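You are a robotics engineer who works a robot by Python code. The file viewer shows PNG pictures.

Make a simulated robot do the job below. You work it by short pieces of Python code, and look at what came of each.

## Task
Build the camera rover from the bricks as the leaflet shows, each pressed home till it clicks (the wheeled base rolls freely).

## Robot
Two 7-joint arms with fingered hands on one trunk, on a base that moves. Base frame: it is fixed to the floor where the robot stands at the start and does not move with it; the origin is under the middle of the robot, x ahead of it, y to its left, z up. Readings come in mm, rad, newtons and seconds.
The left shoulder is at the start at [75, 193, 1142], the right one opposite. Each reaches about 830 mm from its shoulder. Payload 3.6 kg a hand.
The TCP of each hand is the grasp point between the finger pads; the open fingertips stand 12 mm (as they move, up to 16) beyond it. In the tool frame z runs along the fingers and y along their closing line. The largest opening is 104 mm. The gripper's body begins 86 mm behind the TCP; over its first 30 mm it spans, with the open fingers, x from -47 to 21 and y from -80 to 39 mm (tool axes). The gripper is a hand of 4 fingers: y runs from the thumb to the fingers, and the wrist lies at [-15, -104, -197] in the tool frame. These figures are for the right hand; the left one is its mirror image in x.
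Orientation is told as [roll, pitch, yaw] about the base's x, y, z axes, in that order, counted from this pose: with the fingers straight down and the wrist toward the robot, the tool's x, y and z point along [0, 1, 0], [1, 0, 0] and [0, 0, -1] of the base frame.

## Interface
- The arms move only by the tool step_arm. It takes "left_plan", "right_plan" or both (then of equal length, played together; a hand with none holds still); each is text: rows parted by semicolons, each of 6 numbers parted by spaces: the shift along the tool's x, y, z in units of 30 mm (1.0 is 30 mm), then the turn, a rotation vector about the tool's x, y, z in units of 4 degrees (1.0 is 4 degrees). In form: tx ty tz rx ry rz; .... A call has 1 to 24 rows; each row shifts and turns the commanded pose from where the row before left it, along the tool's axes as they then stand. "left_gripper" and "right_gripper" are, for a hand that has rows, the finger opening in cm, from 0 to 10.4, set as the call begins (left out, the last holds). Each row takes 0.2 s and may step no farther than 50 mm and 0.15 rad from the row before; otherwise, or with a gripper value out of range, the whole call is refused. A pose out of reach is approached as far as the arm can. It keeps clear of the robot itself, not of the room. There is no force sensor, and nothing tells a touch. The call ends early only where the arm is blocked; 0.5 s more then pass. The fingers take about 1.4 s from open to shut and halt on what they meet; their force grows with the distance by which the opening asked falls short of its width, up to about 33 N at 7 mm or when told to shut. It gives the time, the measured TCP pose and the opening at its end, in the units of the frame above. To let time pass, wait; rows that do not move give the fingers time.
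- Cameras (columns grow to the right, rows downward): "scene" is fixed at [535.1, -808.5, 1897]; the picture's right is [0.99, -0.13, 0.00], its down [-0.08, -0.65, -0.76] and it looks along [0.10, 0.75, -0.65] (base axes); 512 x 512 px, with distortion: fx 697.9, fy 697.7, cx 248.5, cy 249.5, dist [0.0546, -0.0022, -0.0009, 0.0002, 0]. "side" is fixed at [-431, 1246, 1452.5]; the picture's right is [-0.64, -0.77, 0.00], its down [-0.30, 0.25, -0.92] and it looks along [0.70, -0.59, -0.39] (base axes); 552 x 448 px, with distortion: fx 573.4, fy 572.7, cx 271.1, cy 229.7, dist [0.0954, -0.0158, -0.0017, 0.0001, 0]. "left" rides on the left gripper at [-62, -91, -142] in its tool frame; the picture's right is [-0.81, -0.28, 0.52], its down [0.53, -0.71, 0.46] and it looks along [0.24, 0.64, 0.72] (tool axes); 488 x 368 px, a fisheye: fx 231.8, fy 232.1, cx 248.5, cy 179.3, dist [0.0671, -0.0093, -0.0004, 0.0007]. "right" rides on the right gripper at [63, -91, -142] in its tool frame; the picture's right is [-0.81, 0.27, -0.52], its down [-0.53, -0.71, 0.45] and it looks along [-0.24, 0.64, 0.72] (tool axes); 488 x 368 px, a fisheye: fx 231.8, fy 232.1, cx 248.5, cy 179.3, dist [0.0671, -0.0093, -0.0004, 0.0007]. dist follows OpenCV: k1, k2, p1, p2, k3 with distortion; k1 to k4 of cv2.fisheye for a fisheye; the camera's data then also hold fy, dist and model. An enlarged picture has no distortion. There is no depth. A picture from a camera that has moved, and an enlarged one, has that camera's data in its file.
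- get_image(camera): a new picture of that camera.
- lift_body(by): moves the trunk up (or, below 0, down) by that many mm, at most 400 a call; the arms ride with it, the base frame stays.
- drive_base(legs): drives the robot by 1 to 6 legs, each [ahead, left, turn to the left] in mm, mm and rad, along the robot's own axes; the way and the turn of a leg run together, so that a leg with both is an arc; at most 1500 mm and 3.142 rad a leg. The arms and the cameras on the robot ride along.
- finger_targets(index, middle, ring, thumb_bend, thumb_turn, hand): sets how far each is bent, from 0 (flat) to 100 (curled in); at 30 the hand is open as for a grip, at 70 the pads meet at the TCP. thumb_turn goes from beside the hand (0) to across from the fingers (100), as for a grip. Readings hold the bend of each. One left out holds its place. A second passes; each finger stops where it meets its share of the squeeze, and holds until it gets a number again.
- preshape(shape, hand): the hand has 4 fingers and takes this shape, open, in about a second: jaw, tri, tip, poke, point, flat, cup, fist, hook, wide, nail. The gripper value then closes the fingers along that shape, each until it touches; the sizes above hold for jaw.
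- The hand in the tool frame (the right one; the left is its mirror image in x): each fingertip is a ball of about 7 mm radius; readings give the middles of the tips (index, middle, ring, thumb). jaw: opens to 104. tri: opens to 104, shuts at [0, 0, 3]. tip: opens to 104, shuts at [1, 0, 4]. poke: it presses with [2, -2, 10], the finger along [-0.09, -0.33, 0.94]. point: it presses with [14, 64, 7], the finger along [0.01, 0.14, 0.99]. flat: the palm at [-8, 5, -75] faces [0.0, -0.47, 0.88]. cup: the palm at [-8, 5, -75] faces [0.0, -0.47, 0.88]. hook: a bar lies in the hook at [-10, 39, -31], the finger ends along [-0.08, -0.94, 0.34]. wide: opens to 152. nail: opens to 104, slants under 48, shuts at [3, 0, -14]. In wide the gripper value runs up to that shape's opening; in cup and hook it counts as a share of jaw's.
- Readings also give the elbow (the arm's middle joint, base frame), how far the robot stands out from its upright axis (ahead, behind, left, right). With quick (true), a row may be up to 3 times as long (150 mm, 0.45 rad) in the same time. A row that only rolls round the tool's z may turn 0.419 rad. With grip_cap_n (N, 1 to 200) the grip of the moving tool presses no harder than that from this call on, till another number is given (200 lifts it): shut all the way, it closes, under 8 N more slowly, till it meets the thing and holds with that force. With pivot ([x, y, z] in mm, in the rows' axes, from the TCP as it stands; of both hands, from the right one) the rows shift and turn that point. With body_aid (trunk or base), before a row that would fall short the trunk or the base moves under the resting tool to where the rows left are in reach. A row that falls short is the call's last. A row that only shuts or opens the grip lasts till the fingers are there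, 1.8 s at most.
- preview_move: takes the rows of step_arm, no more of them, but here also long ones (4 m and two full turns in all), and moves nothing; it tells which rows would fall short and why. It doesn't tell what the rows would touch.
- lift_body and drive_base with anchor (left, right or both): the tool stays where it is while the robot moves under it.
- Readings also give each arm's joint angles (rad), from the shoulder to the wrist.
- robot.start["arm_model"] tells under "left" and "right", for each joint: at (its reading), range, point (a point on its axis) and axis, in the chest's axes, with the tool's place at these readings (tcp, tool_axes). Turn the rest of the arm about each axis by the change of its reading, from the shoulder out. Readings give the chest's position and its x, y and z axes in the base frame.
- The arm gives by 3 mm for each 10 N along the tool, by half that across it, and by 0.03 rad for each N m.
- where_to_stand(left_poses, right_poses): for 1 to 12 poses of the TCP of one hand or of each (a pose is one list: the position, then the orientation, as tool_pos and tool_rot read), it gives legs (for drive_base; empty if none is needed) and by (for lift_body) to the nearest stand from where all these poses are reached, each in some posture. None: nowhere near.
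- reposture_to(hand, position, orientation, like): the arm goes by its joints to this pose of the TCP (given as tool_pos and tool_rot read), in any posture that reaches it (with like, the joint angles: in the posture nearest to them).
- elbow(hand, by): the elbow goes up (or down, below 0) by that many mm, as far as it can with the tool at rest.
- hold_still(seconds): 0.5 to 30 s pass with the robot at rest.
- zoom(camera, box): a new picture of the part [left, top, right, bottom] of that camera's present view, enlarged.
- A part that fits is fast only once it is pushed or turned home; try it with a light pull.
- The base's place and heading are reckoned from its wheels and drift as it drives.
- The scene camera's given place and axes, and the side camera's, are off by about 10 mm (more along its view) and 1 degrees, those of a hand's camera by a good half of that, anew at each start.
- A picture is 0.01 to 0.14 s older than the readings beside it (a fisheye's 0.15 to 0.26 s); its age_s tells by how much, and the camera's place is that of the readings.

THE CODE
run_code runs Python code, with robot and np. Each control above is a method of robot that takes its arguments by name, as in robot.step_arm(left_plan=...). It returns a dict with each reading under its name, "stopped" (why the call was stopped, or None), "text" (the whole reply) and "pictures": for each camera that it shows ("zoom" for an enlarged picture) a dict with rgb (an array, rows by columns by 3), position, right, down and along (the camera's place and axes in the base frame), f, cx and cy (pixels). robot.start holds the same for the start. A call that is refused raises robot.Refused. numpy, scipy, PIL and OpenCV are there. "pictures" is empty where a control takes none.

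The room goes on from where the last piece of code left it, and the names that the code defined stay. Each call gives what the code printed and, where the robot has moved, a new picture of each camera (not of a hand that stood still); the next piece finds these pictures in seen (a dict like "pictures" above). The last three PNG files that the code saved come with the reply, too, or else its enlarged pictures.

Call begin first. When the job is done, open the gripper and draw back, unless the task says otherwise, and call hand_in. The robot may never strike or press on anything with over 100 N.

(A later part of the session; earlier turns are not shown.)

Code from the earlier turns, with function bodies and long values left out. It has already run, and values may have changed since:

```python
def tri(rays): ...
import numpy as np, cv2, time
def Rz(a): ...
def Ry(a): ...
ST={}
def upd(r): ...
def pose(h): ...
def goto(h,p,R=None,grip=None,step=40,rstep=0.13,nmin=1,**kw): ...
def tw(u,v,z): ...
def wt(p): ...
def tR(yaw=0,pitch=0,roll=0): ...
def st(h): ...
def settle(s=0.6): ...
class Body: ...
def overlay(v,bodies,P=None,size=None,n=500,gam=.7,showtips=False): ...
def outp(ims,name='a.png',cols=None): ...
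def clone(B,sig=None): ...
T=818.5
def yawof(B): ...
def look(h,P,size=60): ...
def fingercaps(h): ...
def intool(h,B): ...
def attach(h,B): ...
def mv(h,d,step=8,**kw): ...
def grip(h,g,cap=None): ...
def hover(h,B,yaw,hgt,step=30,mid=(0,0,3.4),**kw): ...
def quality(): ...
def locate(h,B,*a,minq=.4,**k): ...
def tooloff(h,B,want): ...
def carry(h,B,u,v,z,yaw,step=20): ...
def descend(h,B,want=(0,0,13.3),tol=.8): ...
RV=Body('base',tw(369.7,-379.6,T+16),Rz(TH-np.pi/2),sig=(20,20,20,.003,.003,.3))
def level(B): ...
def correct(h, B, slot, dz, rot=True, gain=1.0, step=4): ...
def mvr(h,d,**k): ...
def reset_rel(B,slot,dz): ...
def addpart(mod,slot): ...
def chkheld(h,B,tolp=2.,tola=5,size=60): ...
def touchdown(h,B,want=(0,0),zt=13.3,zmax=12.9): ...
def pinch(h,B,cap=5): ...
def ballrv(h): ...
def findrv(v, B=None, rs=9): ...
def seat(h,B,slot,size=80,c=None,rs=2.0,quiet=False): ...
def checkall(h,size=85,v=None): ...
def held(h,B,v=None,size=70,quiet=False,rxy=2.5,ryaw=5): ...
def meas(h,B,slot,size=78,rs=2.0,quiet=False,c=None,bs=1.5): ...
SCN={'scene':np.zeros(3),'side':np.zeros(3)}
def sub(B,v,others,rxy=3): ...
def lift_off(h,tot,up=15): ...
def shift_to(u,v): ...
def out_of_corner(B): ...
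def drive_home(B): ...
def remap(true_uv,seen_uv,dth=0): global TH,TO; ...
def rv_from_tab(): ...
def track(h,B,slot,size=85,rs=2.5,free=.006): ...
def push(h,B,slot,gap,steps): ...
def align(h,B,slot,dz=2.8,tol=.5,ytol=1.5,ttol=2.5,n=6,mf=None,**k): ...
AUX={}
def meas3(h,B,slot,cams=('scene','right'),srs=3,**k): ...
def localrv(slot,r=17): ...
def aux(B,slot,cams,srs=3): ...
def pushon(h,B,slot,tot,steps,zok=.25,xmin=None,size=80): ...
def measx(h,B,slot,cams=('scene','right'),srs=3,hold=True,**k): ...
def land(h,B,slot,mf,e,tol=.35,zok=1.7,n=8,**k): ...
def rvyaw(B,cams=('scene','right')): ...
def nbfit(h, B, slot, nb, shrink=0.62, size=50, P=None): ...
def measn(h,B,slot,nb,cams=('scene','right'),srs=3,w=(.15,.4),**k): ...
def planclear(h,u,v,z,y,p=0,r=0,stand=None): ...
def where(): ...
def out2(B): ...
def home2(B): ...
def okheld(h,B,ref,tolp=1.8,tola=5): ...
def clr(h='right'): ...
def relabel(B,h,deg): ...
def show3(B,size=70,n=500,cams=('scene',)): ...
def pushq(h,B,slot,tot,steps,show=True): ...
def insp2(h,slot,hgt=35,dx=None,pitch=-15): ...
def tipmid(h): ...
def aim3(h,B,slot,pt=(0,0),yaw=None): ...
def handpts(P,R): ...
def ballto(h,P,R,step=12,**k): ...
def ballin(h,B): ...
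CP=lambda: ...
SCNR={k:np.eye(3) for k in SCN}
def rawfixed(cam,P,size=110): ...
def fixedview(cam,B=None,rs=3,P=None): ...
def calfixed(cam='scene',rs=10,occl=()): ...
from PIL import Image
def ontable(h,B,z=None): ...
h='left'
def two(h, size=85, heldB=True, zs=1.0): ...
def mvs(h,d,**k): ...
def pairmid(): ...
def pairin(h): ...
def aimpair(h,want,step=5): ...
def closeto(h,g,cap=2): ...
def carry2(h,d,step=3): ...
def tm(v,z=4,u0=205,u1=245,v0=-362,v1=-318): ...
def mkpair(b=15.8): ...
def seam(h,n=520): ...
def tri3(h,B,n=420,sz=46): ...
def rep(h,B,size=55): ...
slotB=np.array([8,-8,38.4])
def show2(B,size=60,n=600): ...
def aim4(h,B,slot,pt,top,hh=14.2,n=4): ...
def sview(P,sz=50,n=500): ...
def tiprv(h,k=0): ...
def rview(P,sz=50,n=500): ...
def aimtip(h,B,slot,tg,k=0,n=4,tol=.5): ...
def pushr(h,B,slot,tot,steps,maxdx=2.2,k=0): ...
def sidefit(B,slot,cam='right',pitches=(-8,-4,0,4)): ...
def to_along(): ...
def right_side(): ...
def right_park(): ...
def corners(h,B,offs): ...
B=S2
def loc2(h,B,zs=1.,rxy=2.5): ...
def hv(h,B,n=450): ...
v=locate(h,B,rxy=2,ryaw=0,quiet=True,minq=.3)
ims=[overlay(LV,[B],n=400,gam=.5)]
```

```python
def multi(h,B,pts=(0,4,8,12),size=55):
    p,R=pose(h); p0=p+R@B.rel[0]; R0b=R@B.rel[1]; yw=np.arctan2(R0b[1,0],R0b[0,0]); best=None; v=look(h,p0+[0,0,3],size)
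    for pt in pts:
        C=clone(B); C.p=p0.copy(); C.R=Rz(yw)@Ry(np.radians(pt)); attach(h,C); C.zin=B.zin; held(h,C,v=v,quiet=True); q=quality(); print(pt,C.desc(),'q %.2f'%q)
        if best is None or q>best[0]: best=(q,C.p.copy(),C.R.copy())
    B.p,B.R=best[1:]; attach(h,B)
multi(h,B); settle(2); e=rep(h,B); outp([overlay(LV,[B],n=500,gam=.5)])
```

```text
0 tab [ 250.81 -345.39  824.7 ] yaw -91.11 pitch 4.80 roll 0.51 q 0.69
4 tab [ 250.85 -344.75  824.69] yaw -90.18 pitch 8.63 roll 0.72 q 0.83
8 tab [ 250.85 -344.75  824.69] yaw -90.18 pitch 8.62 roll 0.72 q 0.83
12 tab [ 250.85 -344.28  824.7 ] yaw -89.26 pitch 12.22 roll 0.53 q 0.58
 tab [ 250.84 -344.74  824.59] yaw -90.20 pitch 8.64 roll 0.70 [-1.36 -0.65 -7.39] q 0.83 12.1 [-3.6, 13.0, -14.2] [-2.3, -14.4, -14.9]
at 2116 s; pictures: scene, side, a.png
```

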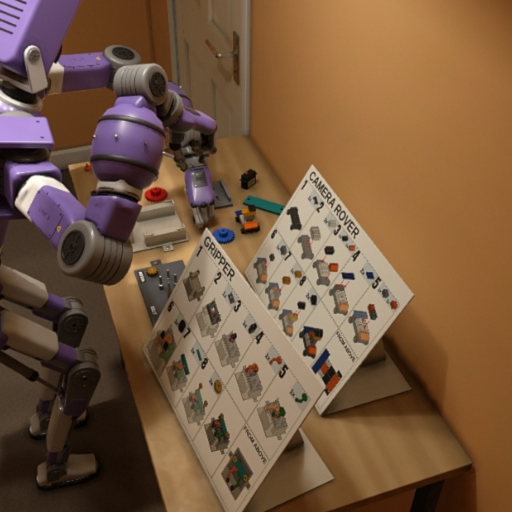

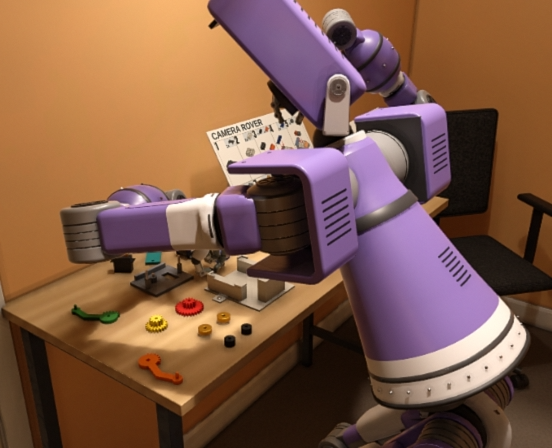

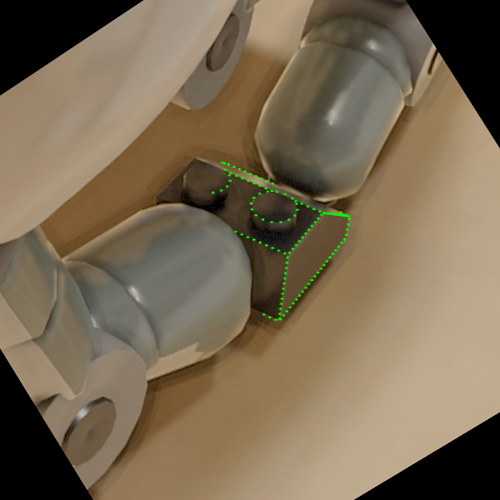

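```python
mv(h,(0,0,20),step=4); carry(h,B,258,-345,T+110,-92,step=8); e=rep(h,B)
carry(h,B,400,-392,T+112,-92,step=12); e=rep(h,B); st(h)
v=look(h,RV.p+[0,0,18],125); q=findrv(v,None,6); level(RV); print(q,RV.desc()); ims=[overlay(v,[RV],n=500)]
right_side(); SCN['right']=np.zeros(3); SCNR['right']=np.eye(3); calfixed('right',8); calfixed('scene',5)
carry(h,B,360,-405,T+100,-92.7,step=10); e=rep(h,B)
P=B.p+[0,0,12]; va=look(h,P,75); vb=look('right',P,95)
VA=va.virt(P,70,600,.6); VB=vb.virt(P,70,600,.6); outp([VA.rgb,VB.rgb]); print([k for k in dir(VA) if not k.startswith('_')])
```

```text
tab [ 259.1  -343.65  930.17] yaw -91.95 pitch 0.24 roll 0.05 [-1.33 -0.65 -7.39] q 0.76 12.1 [-3.6, 13.0, -14.2] [-2.3, -14.4, -14.9]
 tab [ 398.47 -394.27  928.36] yaw -91.81 pitch -0.39 roll 0.23 [-1.25 -0.64 -7.39] q 0.81 12.1 [-3.6, 13.0, -14.2] [-2.3, -14.4, -14.9]
left tab [ 401.2  -396.56  922.2 ] ypr [-95.24  -9.    -0.17] open 12.1 elb [ 192.04  -98.92 1101.1 ] q [1.977, 0.066, -1.424, 0.787, 2.087, -1.155, -1.107]
0.7497527200791295 tab [ 367.27 -398.23  836.23] yaw -92.78 pitch 0.00 roll 0.00
  clear: upper 167 fore 103 hand 133 cam 250 | elbow [ -19. -769. 1082.] wrist [ 155. -543. 1133.]
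 cal right q 0.69 [ 0.65 -0.47  0.26] [ 2.5 -2.2  0. ]
 cal right q 0.70 [ 0.63 -0.48  0.23] [ 2.5 -2.2  0. ]
 cal scene q 0.69 [ 1.45 -0.92 -4.2 ] [-21.5 -45.9   0.7]
 cal scene q 0.69 [ 1.44 -0.93 -4.19] [-21.5 -45.9   0.7]
 tab [ 358.65 -403.81  918.8 ] yaw -92.82 pitch 0.49 roll -0.10 [-1.23 -0.65 -7.39] q 0.81 12.1 [-3.6, 13.0, -14.2] [-2.3, -14.4, -14.9]
['C', 'cx', 'cy', 'f', 'grad', 'h', 'pos', 'proj', 'ray', 'rgb', 'virt']
at 2131 s; pictures: scene, right, left, side, a.png
```

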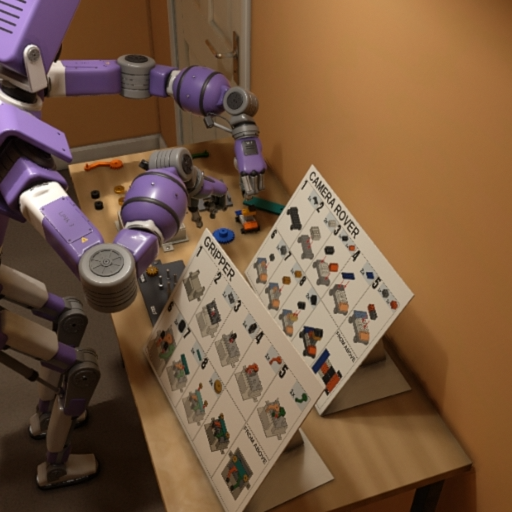

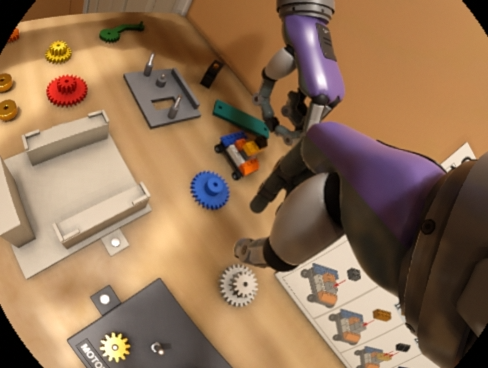

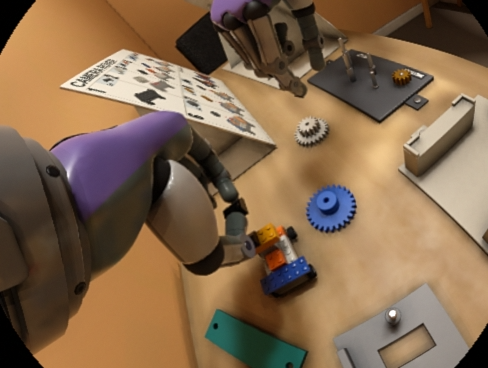

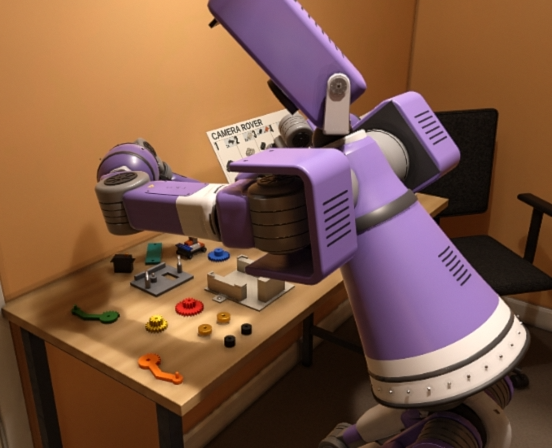

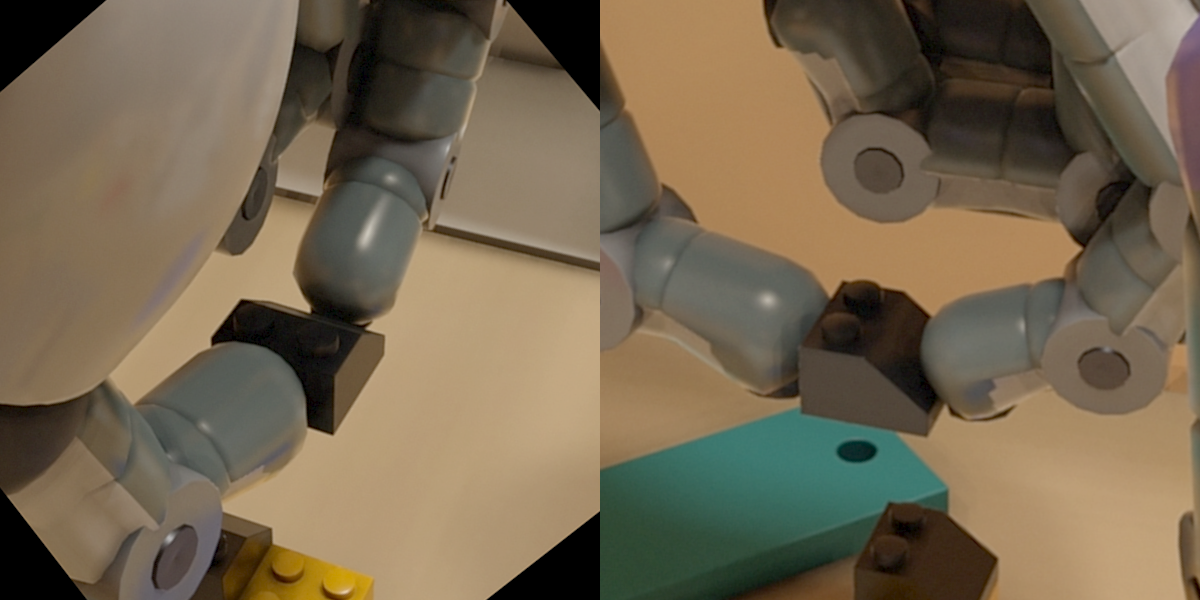

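```python
slot=slotB; kw=dict(cams=('right',),size=72)
def ray_(V,px):
    d=np.array(V.ray(np.array([px],float))).ravel()[-3:]; return d/np.linalg.norm(d)
try:
    x,res=tri([(VA.pos,ray_(VA,(256,192))),(VB.pos+SCN['right'],ray_(VB,(278,170)))]); print('pin in slope frame',(B.R.T@(x-B.p)).round(1),res)
except Exception as ex: print(ex)
correct(h,B,slot+[0,-2,0],26,step=6); e=meas3(h,B,slot,cams=('right',),rs=3,size=80)
mvr(h,(-e[0],-1.8-e[1],15-e[2]),step=4); e=meas3(h,B,slot,**kw); show2(B,60)
```

```text
View.ray() missing 1 required positional argument: 'v'
ERR [ 1.94 -1.53 25.53] rpy [-0.  -0.1 -0.4] z* [ 0.88 -1.97 26.62] mono [ 1.9 -1.5 25.6]  | right [ 1.91 -1.58 25.47] miss 0.30 q 0.77 0.81 in [-1.3 -0.7 -7.4]
ERR [ 0.14 -1.65 15.05] rpy [ 0.3  0.1 -0.5] z* [ 0.62 -1.39 14.68] mono [-0.2 -1.8 15.5]  | right [ 0.12 -1.7  14.97] miss 0.33 q 0.65 0.68 in [-1.2 -0.7 -7.4]
at 2134 s; pictures: scene, left, side, a.png
```

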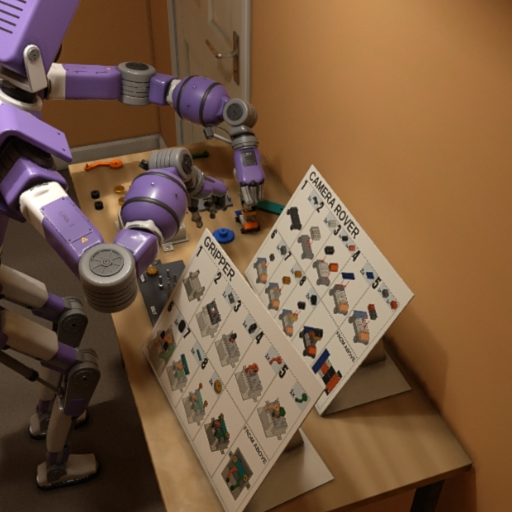

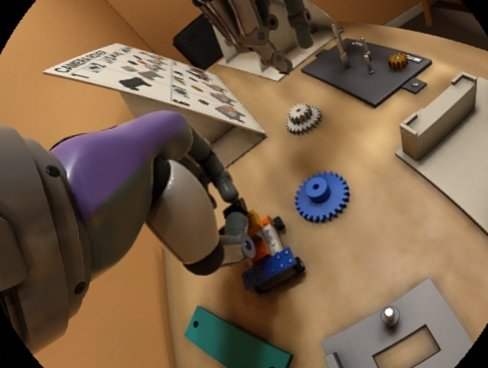

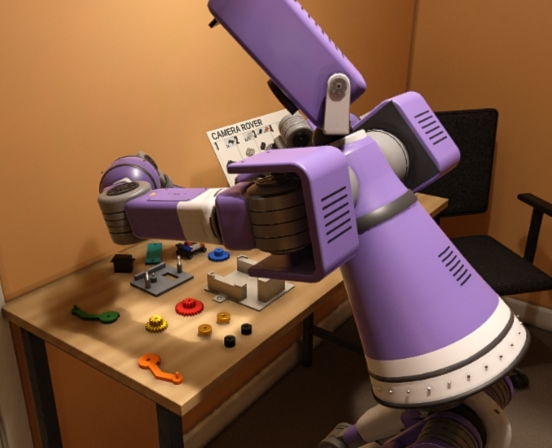

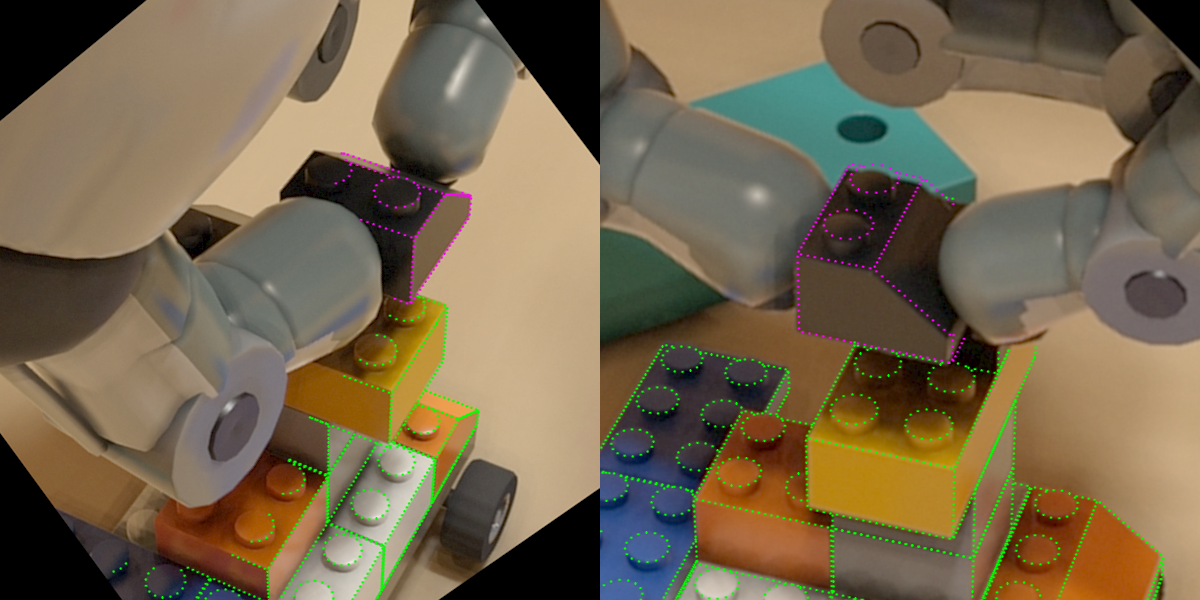

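```python
def measy(h,B,slot,cams=('right',),size=62,**k):
    # slope against the yellow brick alone, in the own and the right view
    e=meas(h,B,slot,quiet=True,size=size+10); m,o=RV.parts[10]; rest=Body([p_ for i,p_ in enumerate(RV.parts) if i!=10],RV.p,RV.R)
    Y=Body(m,RV.p+RV.R@o,RV.R); v=LV; py,qy=sub(Y,v,[B,rest],rxy=1.); e1=e[:3]-RV.R.T@(py-Y.p); d1=RV.R.T@(B.p-v.pos); d1/=np.linalg.norm(d1)
    v2=fixedview('right',B,3,P=RV.p+[0,0,8+slot[2]*.6]); v2.sig=(1e-3,1e-6); v2.caps=fingercaps('left')+fingercaps('right'); AUX['right']=v2
    pb,qb=sub(B,v2,[RV],rxy=2); Bc=clone(B); Bc.p=pb; pr,qr=sub(Y,v2,[Bc,rest],rxy=1.2)
    e2=e[:3]+RV.R.T@((pb-B.p)-(pr-Y.p)); d2=RV.R.T@(B.p-v2.pos); d2/=np.linalg.norm(d2); x,res=tri([(e1,d1),(e2,d2)])
    print('ERRY',x.round(2),'rpy',e[3:].round(1),'miss %.2f'%(2*res[0]),'q %.2f %.2f %.2f'%(qy,qb,qr),'mono',e[:3].round(1),'RV',wt(RV.p).round(1),'in',intool(h,B).round(1))
    B.p=RV.p+RV.R@(np.array(slot,float)+x); attach(h,B); return np.r_[x,e[3:]]
e=measy(h,B,slot); mvr(h,(-e[0],-1.4-e[1],8.5-e[2]),step=2); e=measy(h,B,slot); mvr(h,(-e[0]*.8,(-1.1-e[1])*.8,3.4-e[2]),step=1.5); e=measy(h,B,slot); show2(B,55)
```

```text
ERRY [ 0.16 -1.68 14.8 ] rpy [-0.   0.4 -0.1] miss 0.27 q 0.80 0.70 0.69 mono [-0.5 -1.8 16.5] RV [ 367.1 -396.5  835.5] in [-1.3 -0.7 -7.4]
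ERRY [-0.68 -0.87  8.91] rpy [ 0.1  0.3 -0.3] miss 0.18 q 0.88 0.76 0.77 mono [-0.9 -0.8 10. ] RV [ 366.9 -397.5  833.5] in [-1.2 -0.6 -7.3]
ERRY [-0.27 -0.98  3.12] rpy [-0.4  0.4 -0.3] miss 0.13 q 0.94 0.78 0.93 mono [-0.5 -1.   4.3] RV [ 367.6 -397.8  834.1] in [-1.3 -0.6 -7.3]
at 2137 s; pictures: scene, left, side, a.png
```

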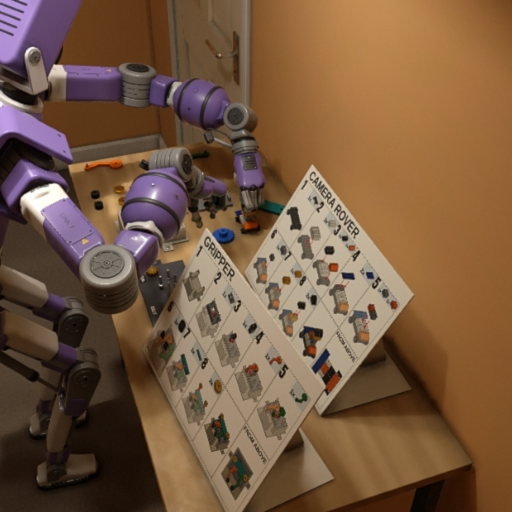

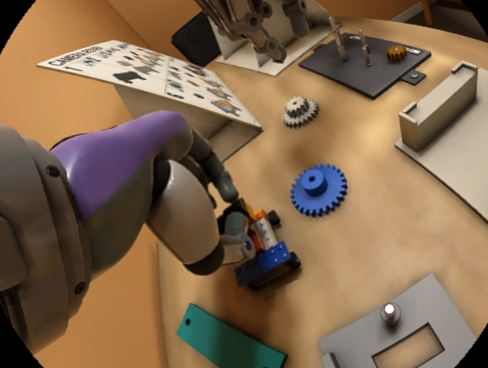

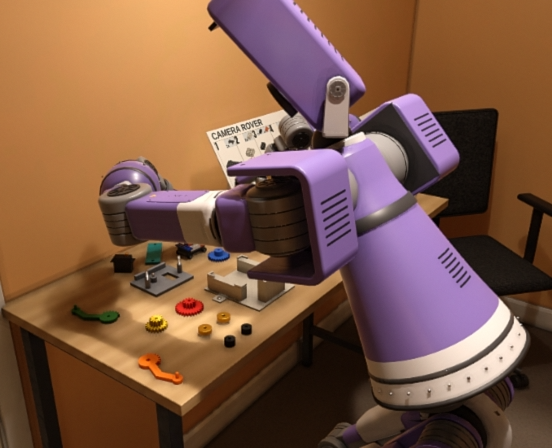

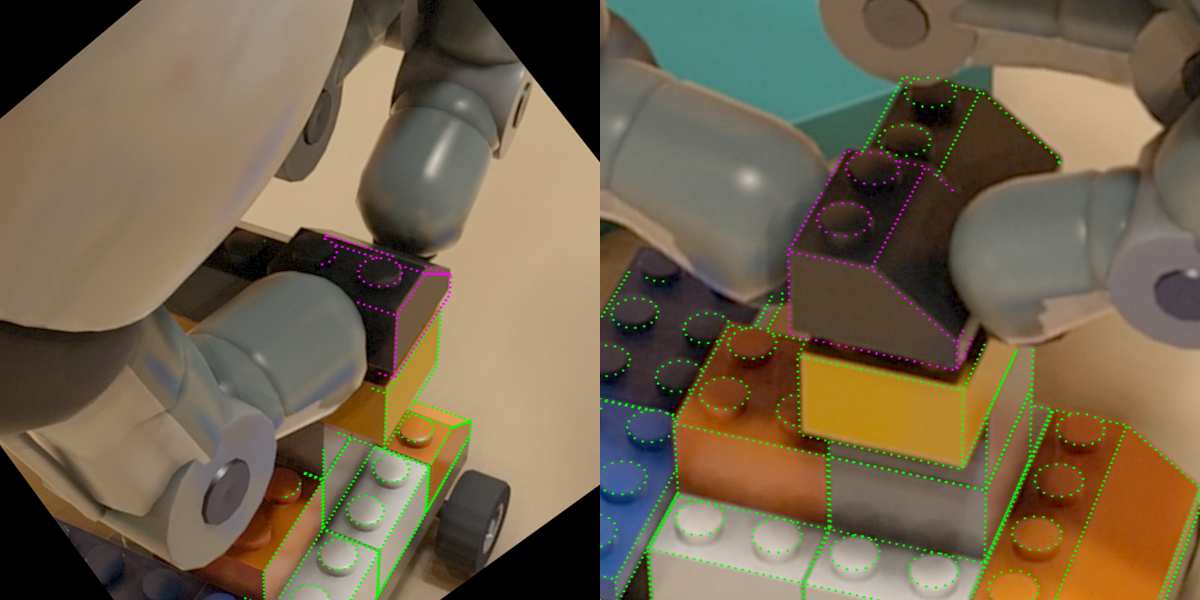

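```python
for i in range(5):
    if abs(e[0])<.4 and abs(e[1])<.35: break
    mvr(h,(-.7*e[0],-.75*e[1],(2.6-e[2])*.7)); e=measy(h,B,slot)
    if abs(e[3:]).max()>4: break
if abs(e[:2]).max()<.55: ok,e=land(h,B,slot,measy,e,tol=.35,zok=1.6,n=4); print(ok)
show2(B,50)
```

```text
ERRY [0.06 0.05 1.92] rpy [-0.   0.5 -0.1] miss 0.16 q 0.81 0.74 0.87 mono [-0.2  0.1  3. ] RV [ 368.2 -397.2  834.9] in [-1.2 -0.6 -7.3]
ERRY [0.03 0.03 1.98] rpy [ 0.1  0.3 -0.3] miss 0.17 q 0.86 0.75 0.85 mono [-0.2  0.   3.1] RV [ 368.3 -397.1  834.9] in [-1.2 -0.6 -7.3]
ERRY [0.26 0.2  1.14] rpy [-0.7  0.5  0.3] miss 0.04 q 0.84 0.75 0.91 mono [0.1 0.2 2.2] RV [ 367.2 -396.7  834.3] in [-1.1 -0.4 -7.3]
True
at 2140 s; pictures: scene, side, a.png
```

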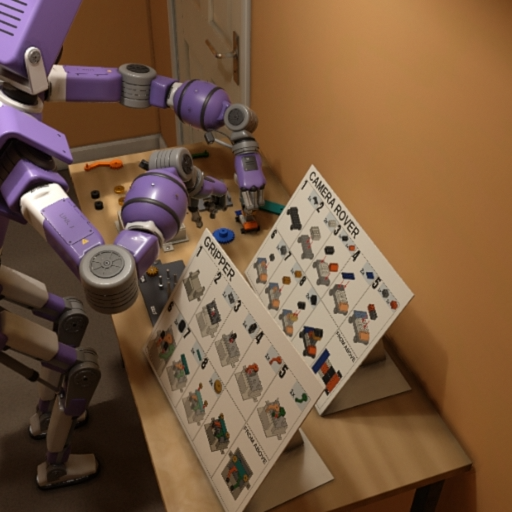

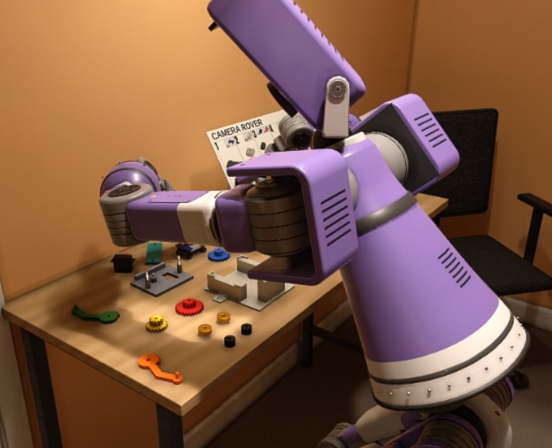

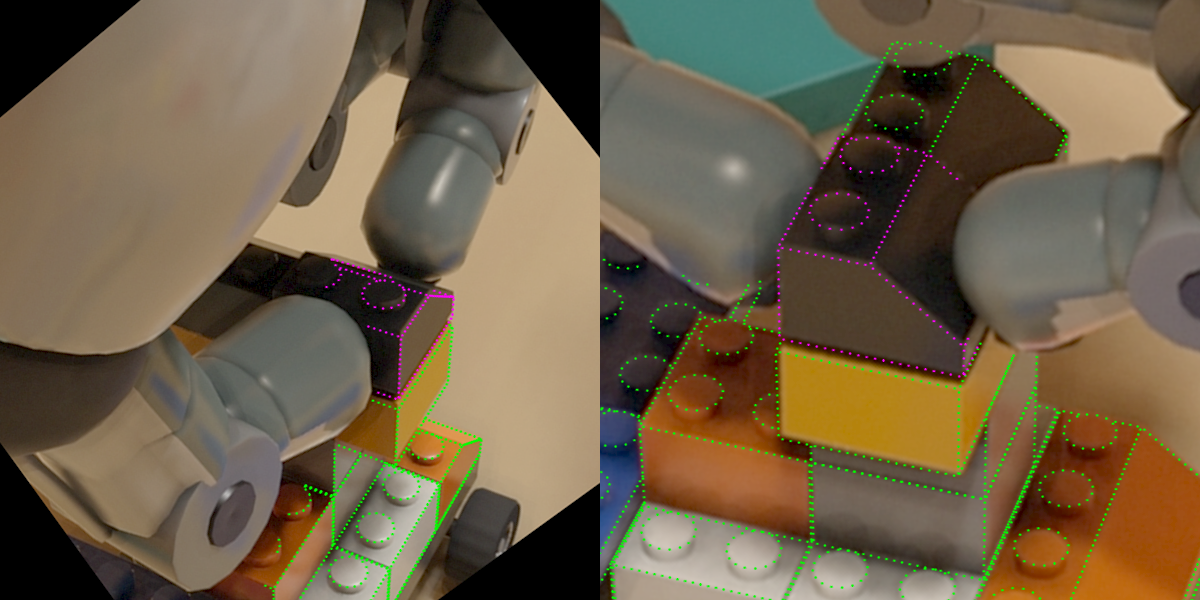

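```python
grip(h,25); B.zin=None; mv(h,(0,0,5),step=2); mv(h,(0,0,50),step=8)
goto(h,tw(378,-402,932),tR(-93),step=10); upd(robot.preshape(shape='tip',hand='left')); grip(h,0,5); settle()
reset_rel(B,slot,1.2); z,e,qs=seat(h,B,slot,size=85,rs=5); x,txt=aux(B,slot,('scene','right')); print(x,txt)
outp([overlay(LV,[RV,B],P=B.p,size=50,n=500,gam=.55),rview(B.p+[0,0,0],45),sview(B.p+RV.R@np.array([0,8,0.]),50)],cols=3)
```

```text
opening 24.3 tips [-2.4, 19.8, -12.7] [-2.2, -19.8, -14.3]
 opening 0.5 tips [-0.4, 6.7, 5.7] [0.0, -10.1, 2.3]
z* [-0.08  0.17  1.63] rpy [-0.3  0.7 -0.1] q 0.75 0.86 RV [ 367.1 -396.9  835.1] -92.7 intool [-17.6   4.5  56.8]
[0.19 0.26 1.09]  | scene [0.23 0.2  0.99] miss 0.24 q 0.70 0.66 | right [0.15 0.28 1.19] miss 0.00 q 0.69 0.74
at 2154 s; pictures: scene, left, side, a.png
```

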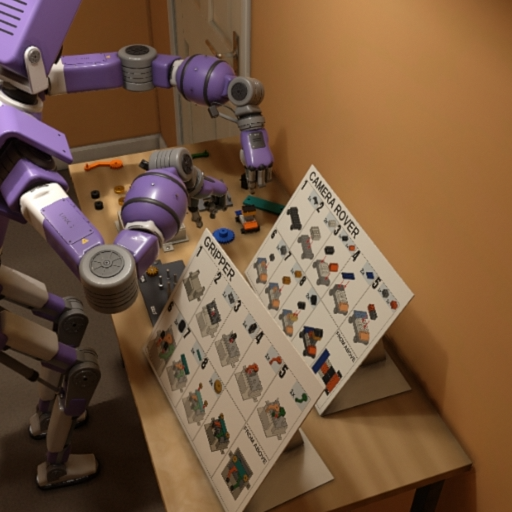

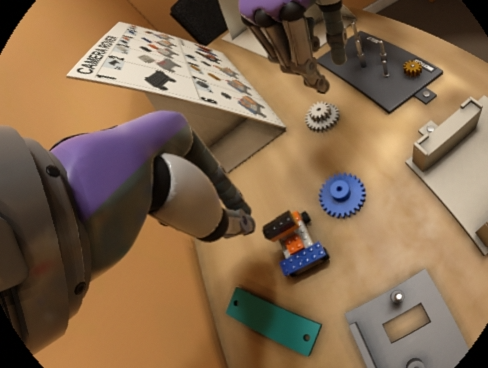

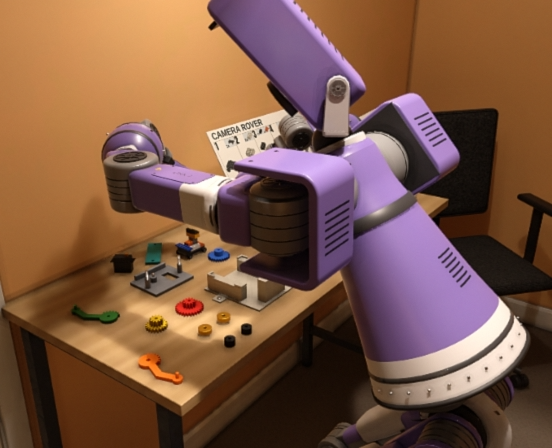

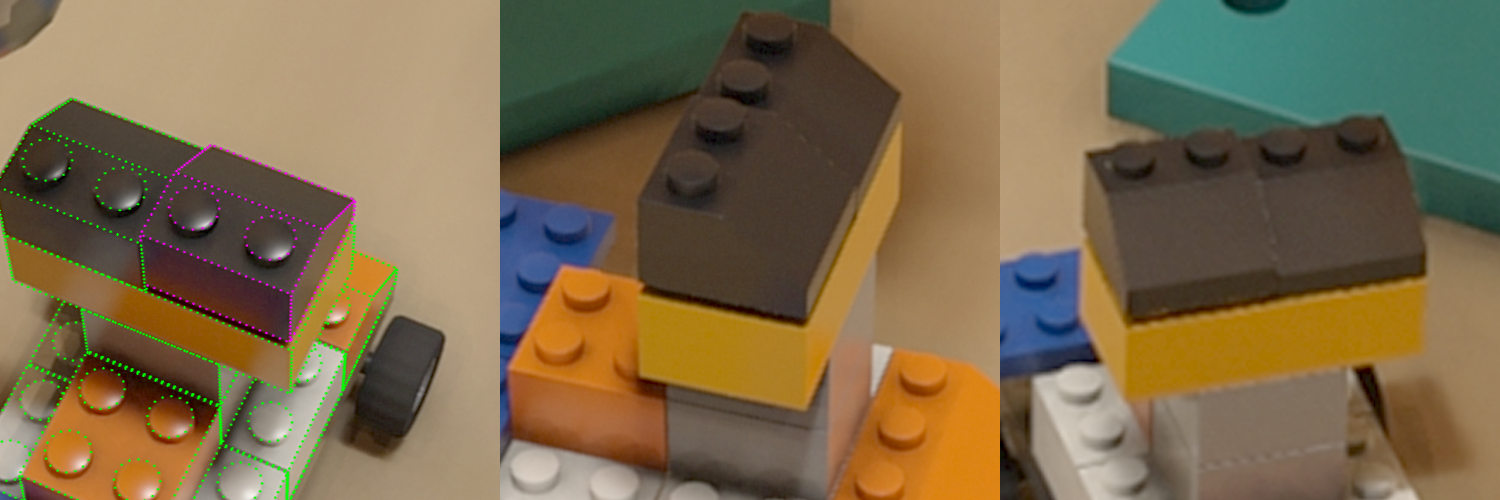

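```python
settle(1.); print(ST['left_fingertips'][0],ST['left_fingertips'][3],ST['left_opening'])
if ST['left_fingertips'][3][1]<-8: grip(h,12,5); grip(h,0,5); settle(1.); print(ST['left_fingertips'][0],ST['left_fingertips'][3],ST['left_opening'])
goto(h,tw(372,-403,922),tR(-93,20),step=8,rstep=.08); settle(); st(h); q=track(h,B,slot,rs=4); print(q)
aimtip(h,B,slot,(4.7,0,30),n=1); aimtip(h,B,slot,(4.7,0,21.3),tol=.5)
outp([rview(B.p+[0,0,7],45),sview(B.p+[0,0,7],45)],cols=2)
```

```text
[-2.4, 2.1, 4.5] [0.6, -9.0, 3.7] 0.1
 opening 13.6 tips [-0.7, 12.3, 2.9] [0.4, -13.2, 3.1]
 opening 0.1 tips [-1.3, 6.2, 4.1] [-0.6, -4.9, 2.2]
[-1.3, 6.2, 4.1] [-0.6, -4.9, 2.2] 0.1
left tab [ 371.89 -404.64  922.1 ] ypr [-93.12  19.71   0.06] open 0.1 elb [ 183.38 -163.84 1149.6 ] q [2.143, -0.15, -1.658, 0.749, 1.874, -1.316, -0.766]
0.7174683544303797
index [ 6.4  1.3 30.4] thumb [-3.4  2.  35.9] [-1.3, 6.2, 4.1] [-0.6, -4.9, 2.2]
index [ 4.6 -0.2 21.5] thumb [-5.2  0.5 27. ] [-1.3, 6.2, 4.1] [-0.6, -4.9, 2.2]
at 2164 s; pictures: scene, left, side, a.png
```

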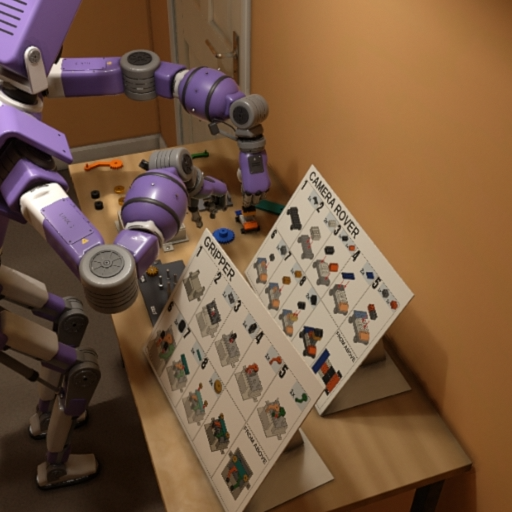

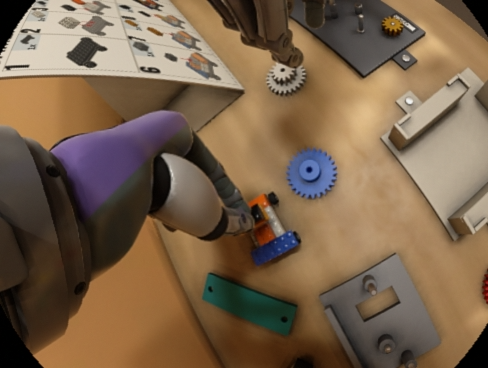

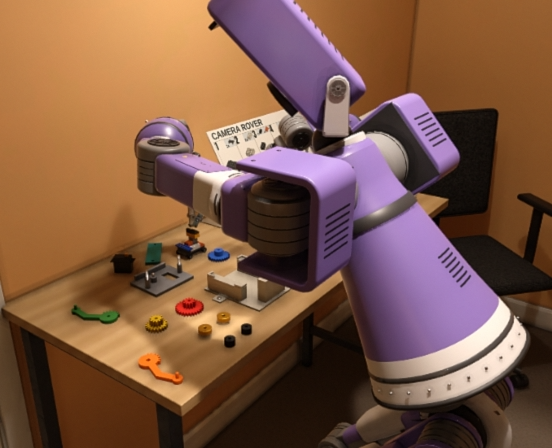

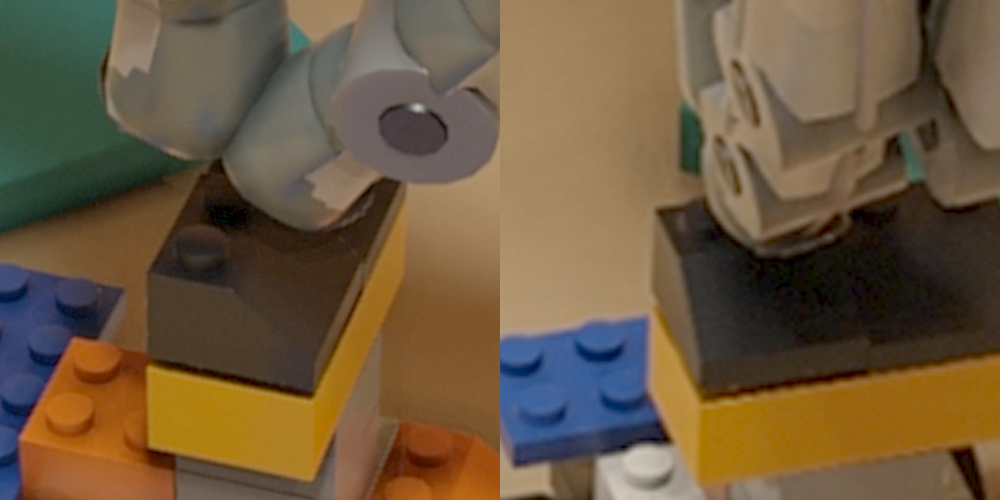

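```python
mvr(h,(1.8,0,0)); q=track(h,B,slot); print((tiprv(h,0)-slot).round(1),(ballrv(h)-slot).round(1))
tot=pushr(h,B,slot,-4.5,[3,1.5,2,2],maxdx=2.8)
```

```text
[ 5.6 -0.4 21.4] [ 0.1 -0.1 24.5]
-1.5 tip [ 5.4 -0.6 18.6] hand [-0.  -0.3 21.7] q 0.75 tilt 0.4 RV [ 366.6 -396.4  836.5] [-1.3, 6.2, 4.1] [-0.6, -4.9, 2.2]
0.0 tip [ 5.4 -0.6 16.6] hand [-0.1 -0.3 19.7] q 0.76 tilt 0.3 RV [ 366.7 -396.8  836.1] [-1.3, 6.2, 4.1] [-0.6, -4.9, 2.2]
2.0 tip [ 6.1 -0.6 14.7] hand [ 0.6 -0.3 17.8] q 0.77 tilt 0.4 RV [ 367.3 -396.6  835.9] [-1.3, 6.2, 4.1] [-0.6, -4.9, 2.2]
4.0 tip [ 6.8 -0.6 14.1] hand [ 1.3 -0.3 17.2] q 0.76 tilt 0.3 RV [ 368.5 -395.   835.2] [-1.3, 6.2, 4.1] [-0.6, -4.9, 2.2]
at 2170 s; pictures: scene, left, side, a.png
```

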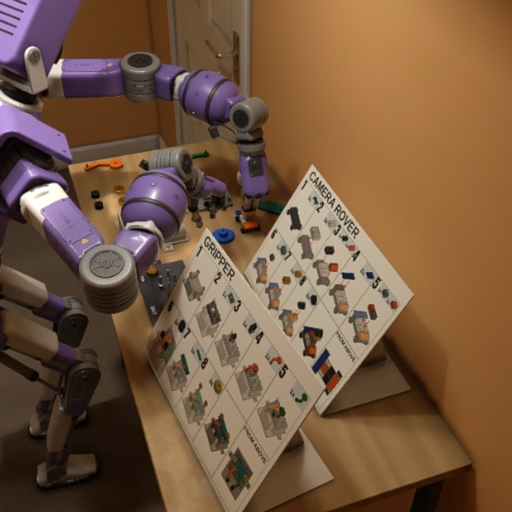

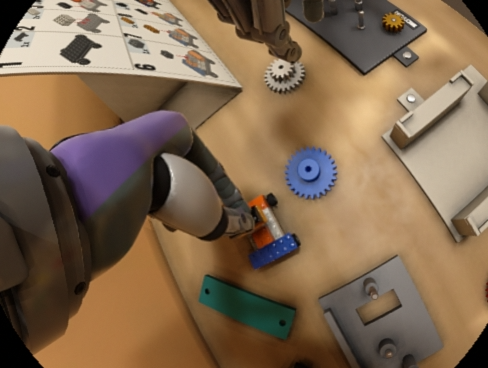

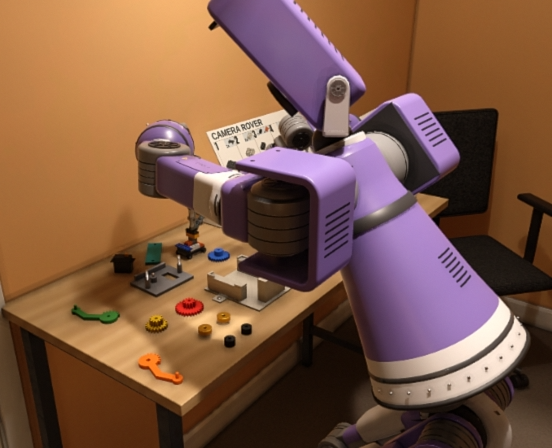

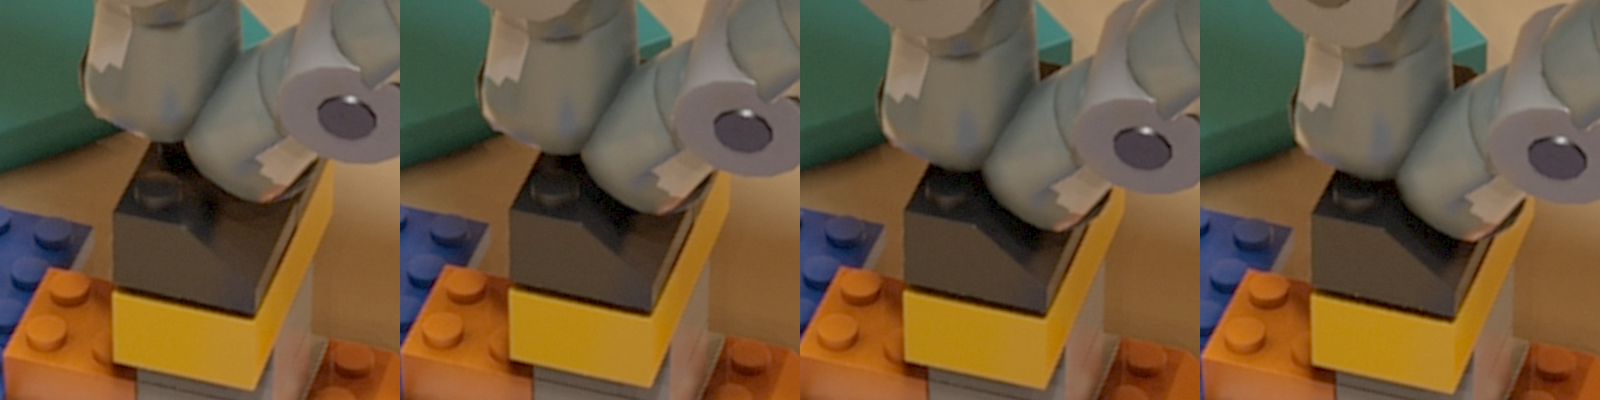

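```python
tot=pushr(h,B,slot,tot,[2,2,1.5,1.5],maxdx=3.)
Image.fromarray(sview(B.p+RV.R@np.array([0,8,0.]),50,500)).save('b.png')
```

```text
6.0 tip [ 6.9 -1.2 13.8] hand [ 2.2 -0.5 16.4] q 0.75 tilt 0.3 RV [ 367.  -394.5  835.9] [-1.7, 5.3, 3.9] [-0.6, -4.9, 2.2]
8.0 tip [ 7.5 -0.9 12.9] hand [ 2.8 -0.1 15.5] q 0.77 tilt 0.3 RV [ 366.7 -393.9  835.4] [-1.7, 5.3, 3.9] [-0.6, -4.9, 2.2]
9.5 tip [ 7.9 -0.9 12.5] hand [ 3.2 -0.2 15.1] q 0.78 tilt 0.4 RV [ 366.7 -393.4  835.5] [-1.7, 5.3, 3.9] [0.2, -5.6, 3.2]
11.0 tip [ 8.3 -1.2 11.4] hand [ 3.4 -0.4 14.4] q 0.76 tilt 0.4 RV [ 366.9 -394.1  835.6] [-1.8, 5.6, 4.2] [0.2, -5.6, 3.2]
at 2174 s; pictures: scene, side, a.png, b.png
```

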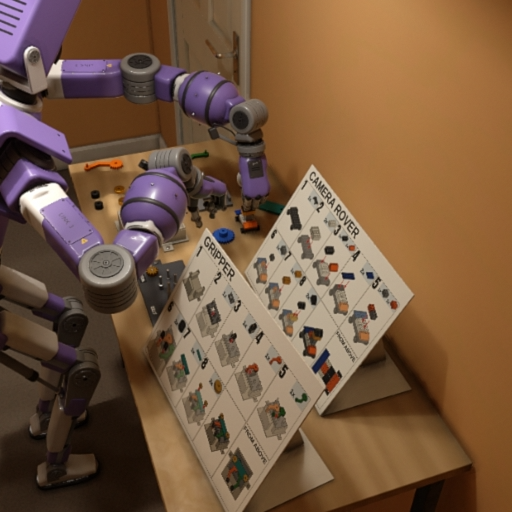

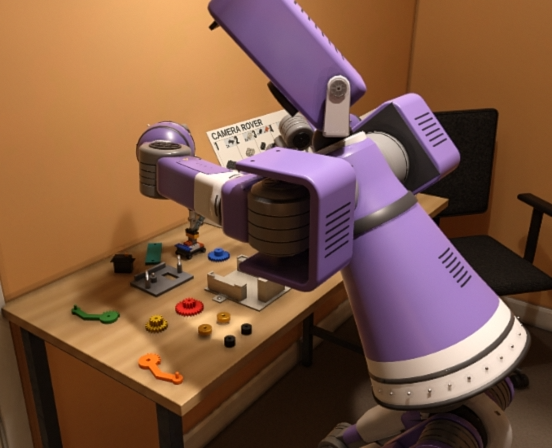

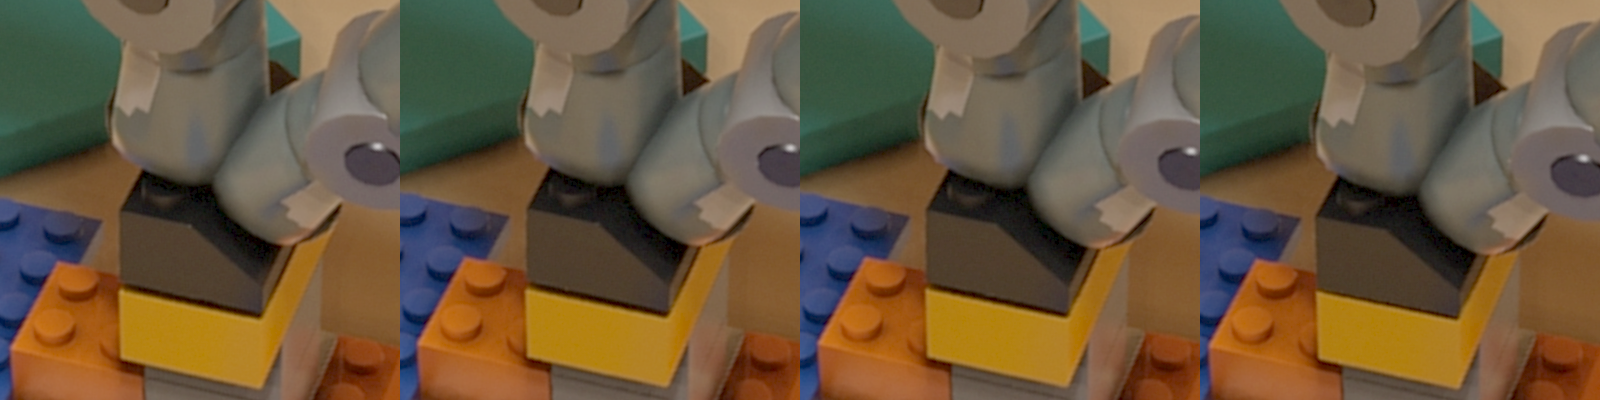

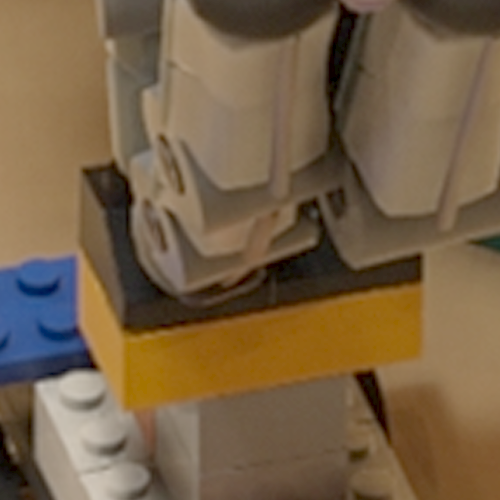

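```python
tot=pushr(h,B,slot,tot,[1,1],maxdx=1.5)
lift_off(h,tot,up=20); goto(h,tw(385,-400,925),tR(-93,0),step=10); settle()
reset_rel(B,slot,0.); z,e,qs=seat(h,B,slot,size=85,rs=5); x,txt=aux(B,slot,('scene','right')); print(x,txt)
if len(RV.parts)==12: addpart('s22',slotB)
Bs=checkall(h,size=95)
Pm=RV.p+RV.R@np.array([8,0,34.])
outp([look(h,Pm,56).virt(Pm,50,520,.55).rgb,rview(Pm,50,520),sview(Pm,50,520)],cols=3)
```

```text
12.0 tip [ 8.5 -1.  11.2] hand [ 3.6 -0.2 14.2] q 0.76 tilt 0.2 RV [ 367.3 -393.8  836.1] [-1.8, 5.6, 4.2] [0.2, -5.6, 3.2]
13.0 tip [ 9.3 -0.6 11. ] hand [ 4.4  0.2 14. ] q 0.70 tilt 0.9 RV [ 367.3 -393.4  836.1] [-1.8, 5.6, 4.2] [0.2, -5.6, 3.2]
z* [ 0.02 -0.05  0.08] rpy [ 0.3 -0.6  0.3] q 0.77 0.95 RV [ 367.4 -395.3  835.5] -92.9 intool [-24.4   4.4  51.9]
[ 0.3   0.08 -0.36]  | scene [ 0.32  0.06 -0.47] miss 0.00 q 0.80 0.66 | right [ 0.26  0.08 -0.16] miss 0.22 q 0.78 0.72
  base [0. 0. 0.] z* [-0.01  0.01 -0.12] rpy [-0.  -0.1  0. ] (np.int64(91), 96)
  b24 [-8.  0.  0.] z* [-0.02  0.04 -0.22] rpy [ 0.1  0.7 -0. ] (np.int64(133), 165)
  b24 [8. 0. 0.] z* [ 0.03 -0.06  0.16] rpy [ 0.   0.6 -0. ] (np.int64(118), 144)
  s24 [24.  0.  0.] z* [ 0.03 -0.07  0.51] rpy [ 0.2 -0.7 -0.2] (np.int64(68), 77)
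  b24 [-24.   0.   0.] z* [-0.01  0.01 -0.25] rpy [-1.   1.1 -0.4] (np.int64(82), 88)
  p23 [-24.   12.    9.6] z* [ 0.02 -0.02 -0.04] rpy [-0.4 -0.2 -0.3] (np.int64(203), 267)
  p23 [-24.  -12.    9.6] z* [-0.04  0.09 -0.01] rpy [1.4 0.6 0.4] (np.int64(234), 304)
  b22 [-8.   0.   9.6] z* [ 0.01 -0.02 -0.13] rpy [-0.5 -0.2 -0. ] (np.int64(161), 184)
  b22 [8.  0.  9.6] z* [-0.05  0.11 -0.45] rpy [ 0.  -0.4  0. ] (np.int64(25), 30)
  b22 [ 8.   0.  19.2] z* [-0.05  0.11 -0.71] rpy [-0.2  2.4  0.1] (np.int64(56), 66)
  b24 [ 8.   0.  28.8] z* [ 0.02 -0.04  0.41] rpy [ 0.1 -0.9  0.2] (np.int64(118), 126)
  s22 [ 8.   8.  38.4] z* [ 0.02 -0.04 -0.01] rpy [-0.2 -0.5 -0.7] (np.int64(161), 190)
  s22 [ 8.  -8.  38.4] z* [ 0.01 -0.03  0.1 ] rpy [ 0.  -0.6  0.3] (np.int64(177), 187)
at 2184 s; pictures: scene, left, side, a.png
```

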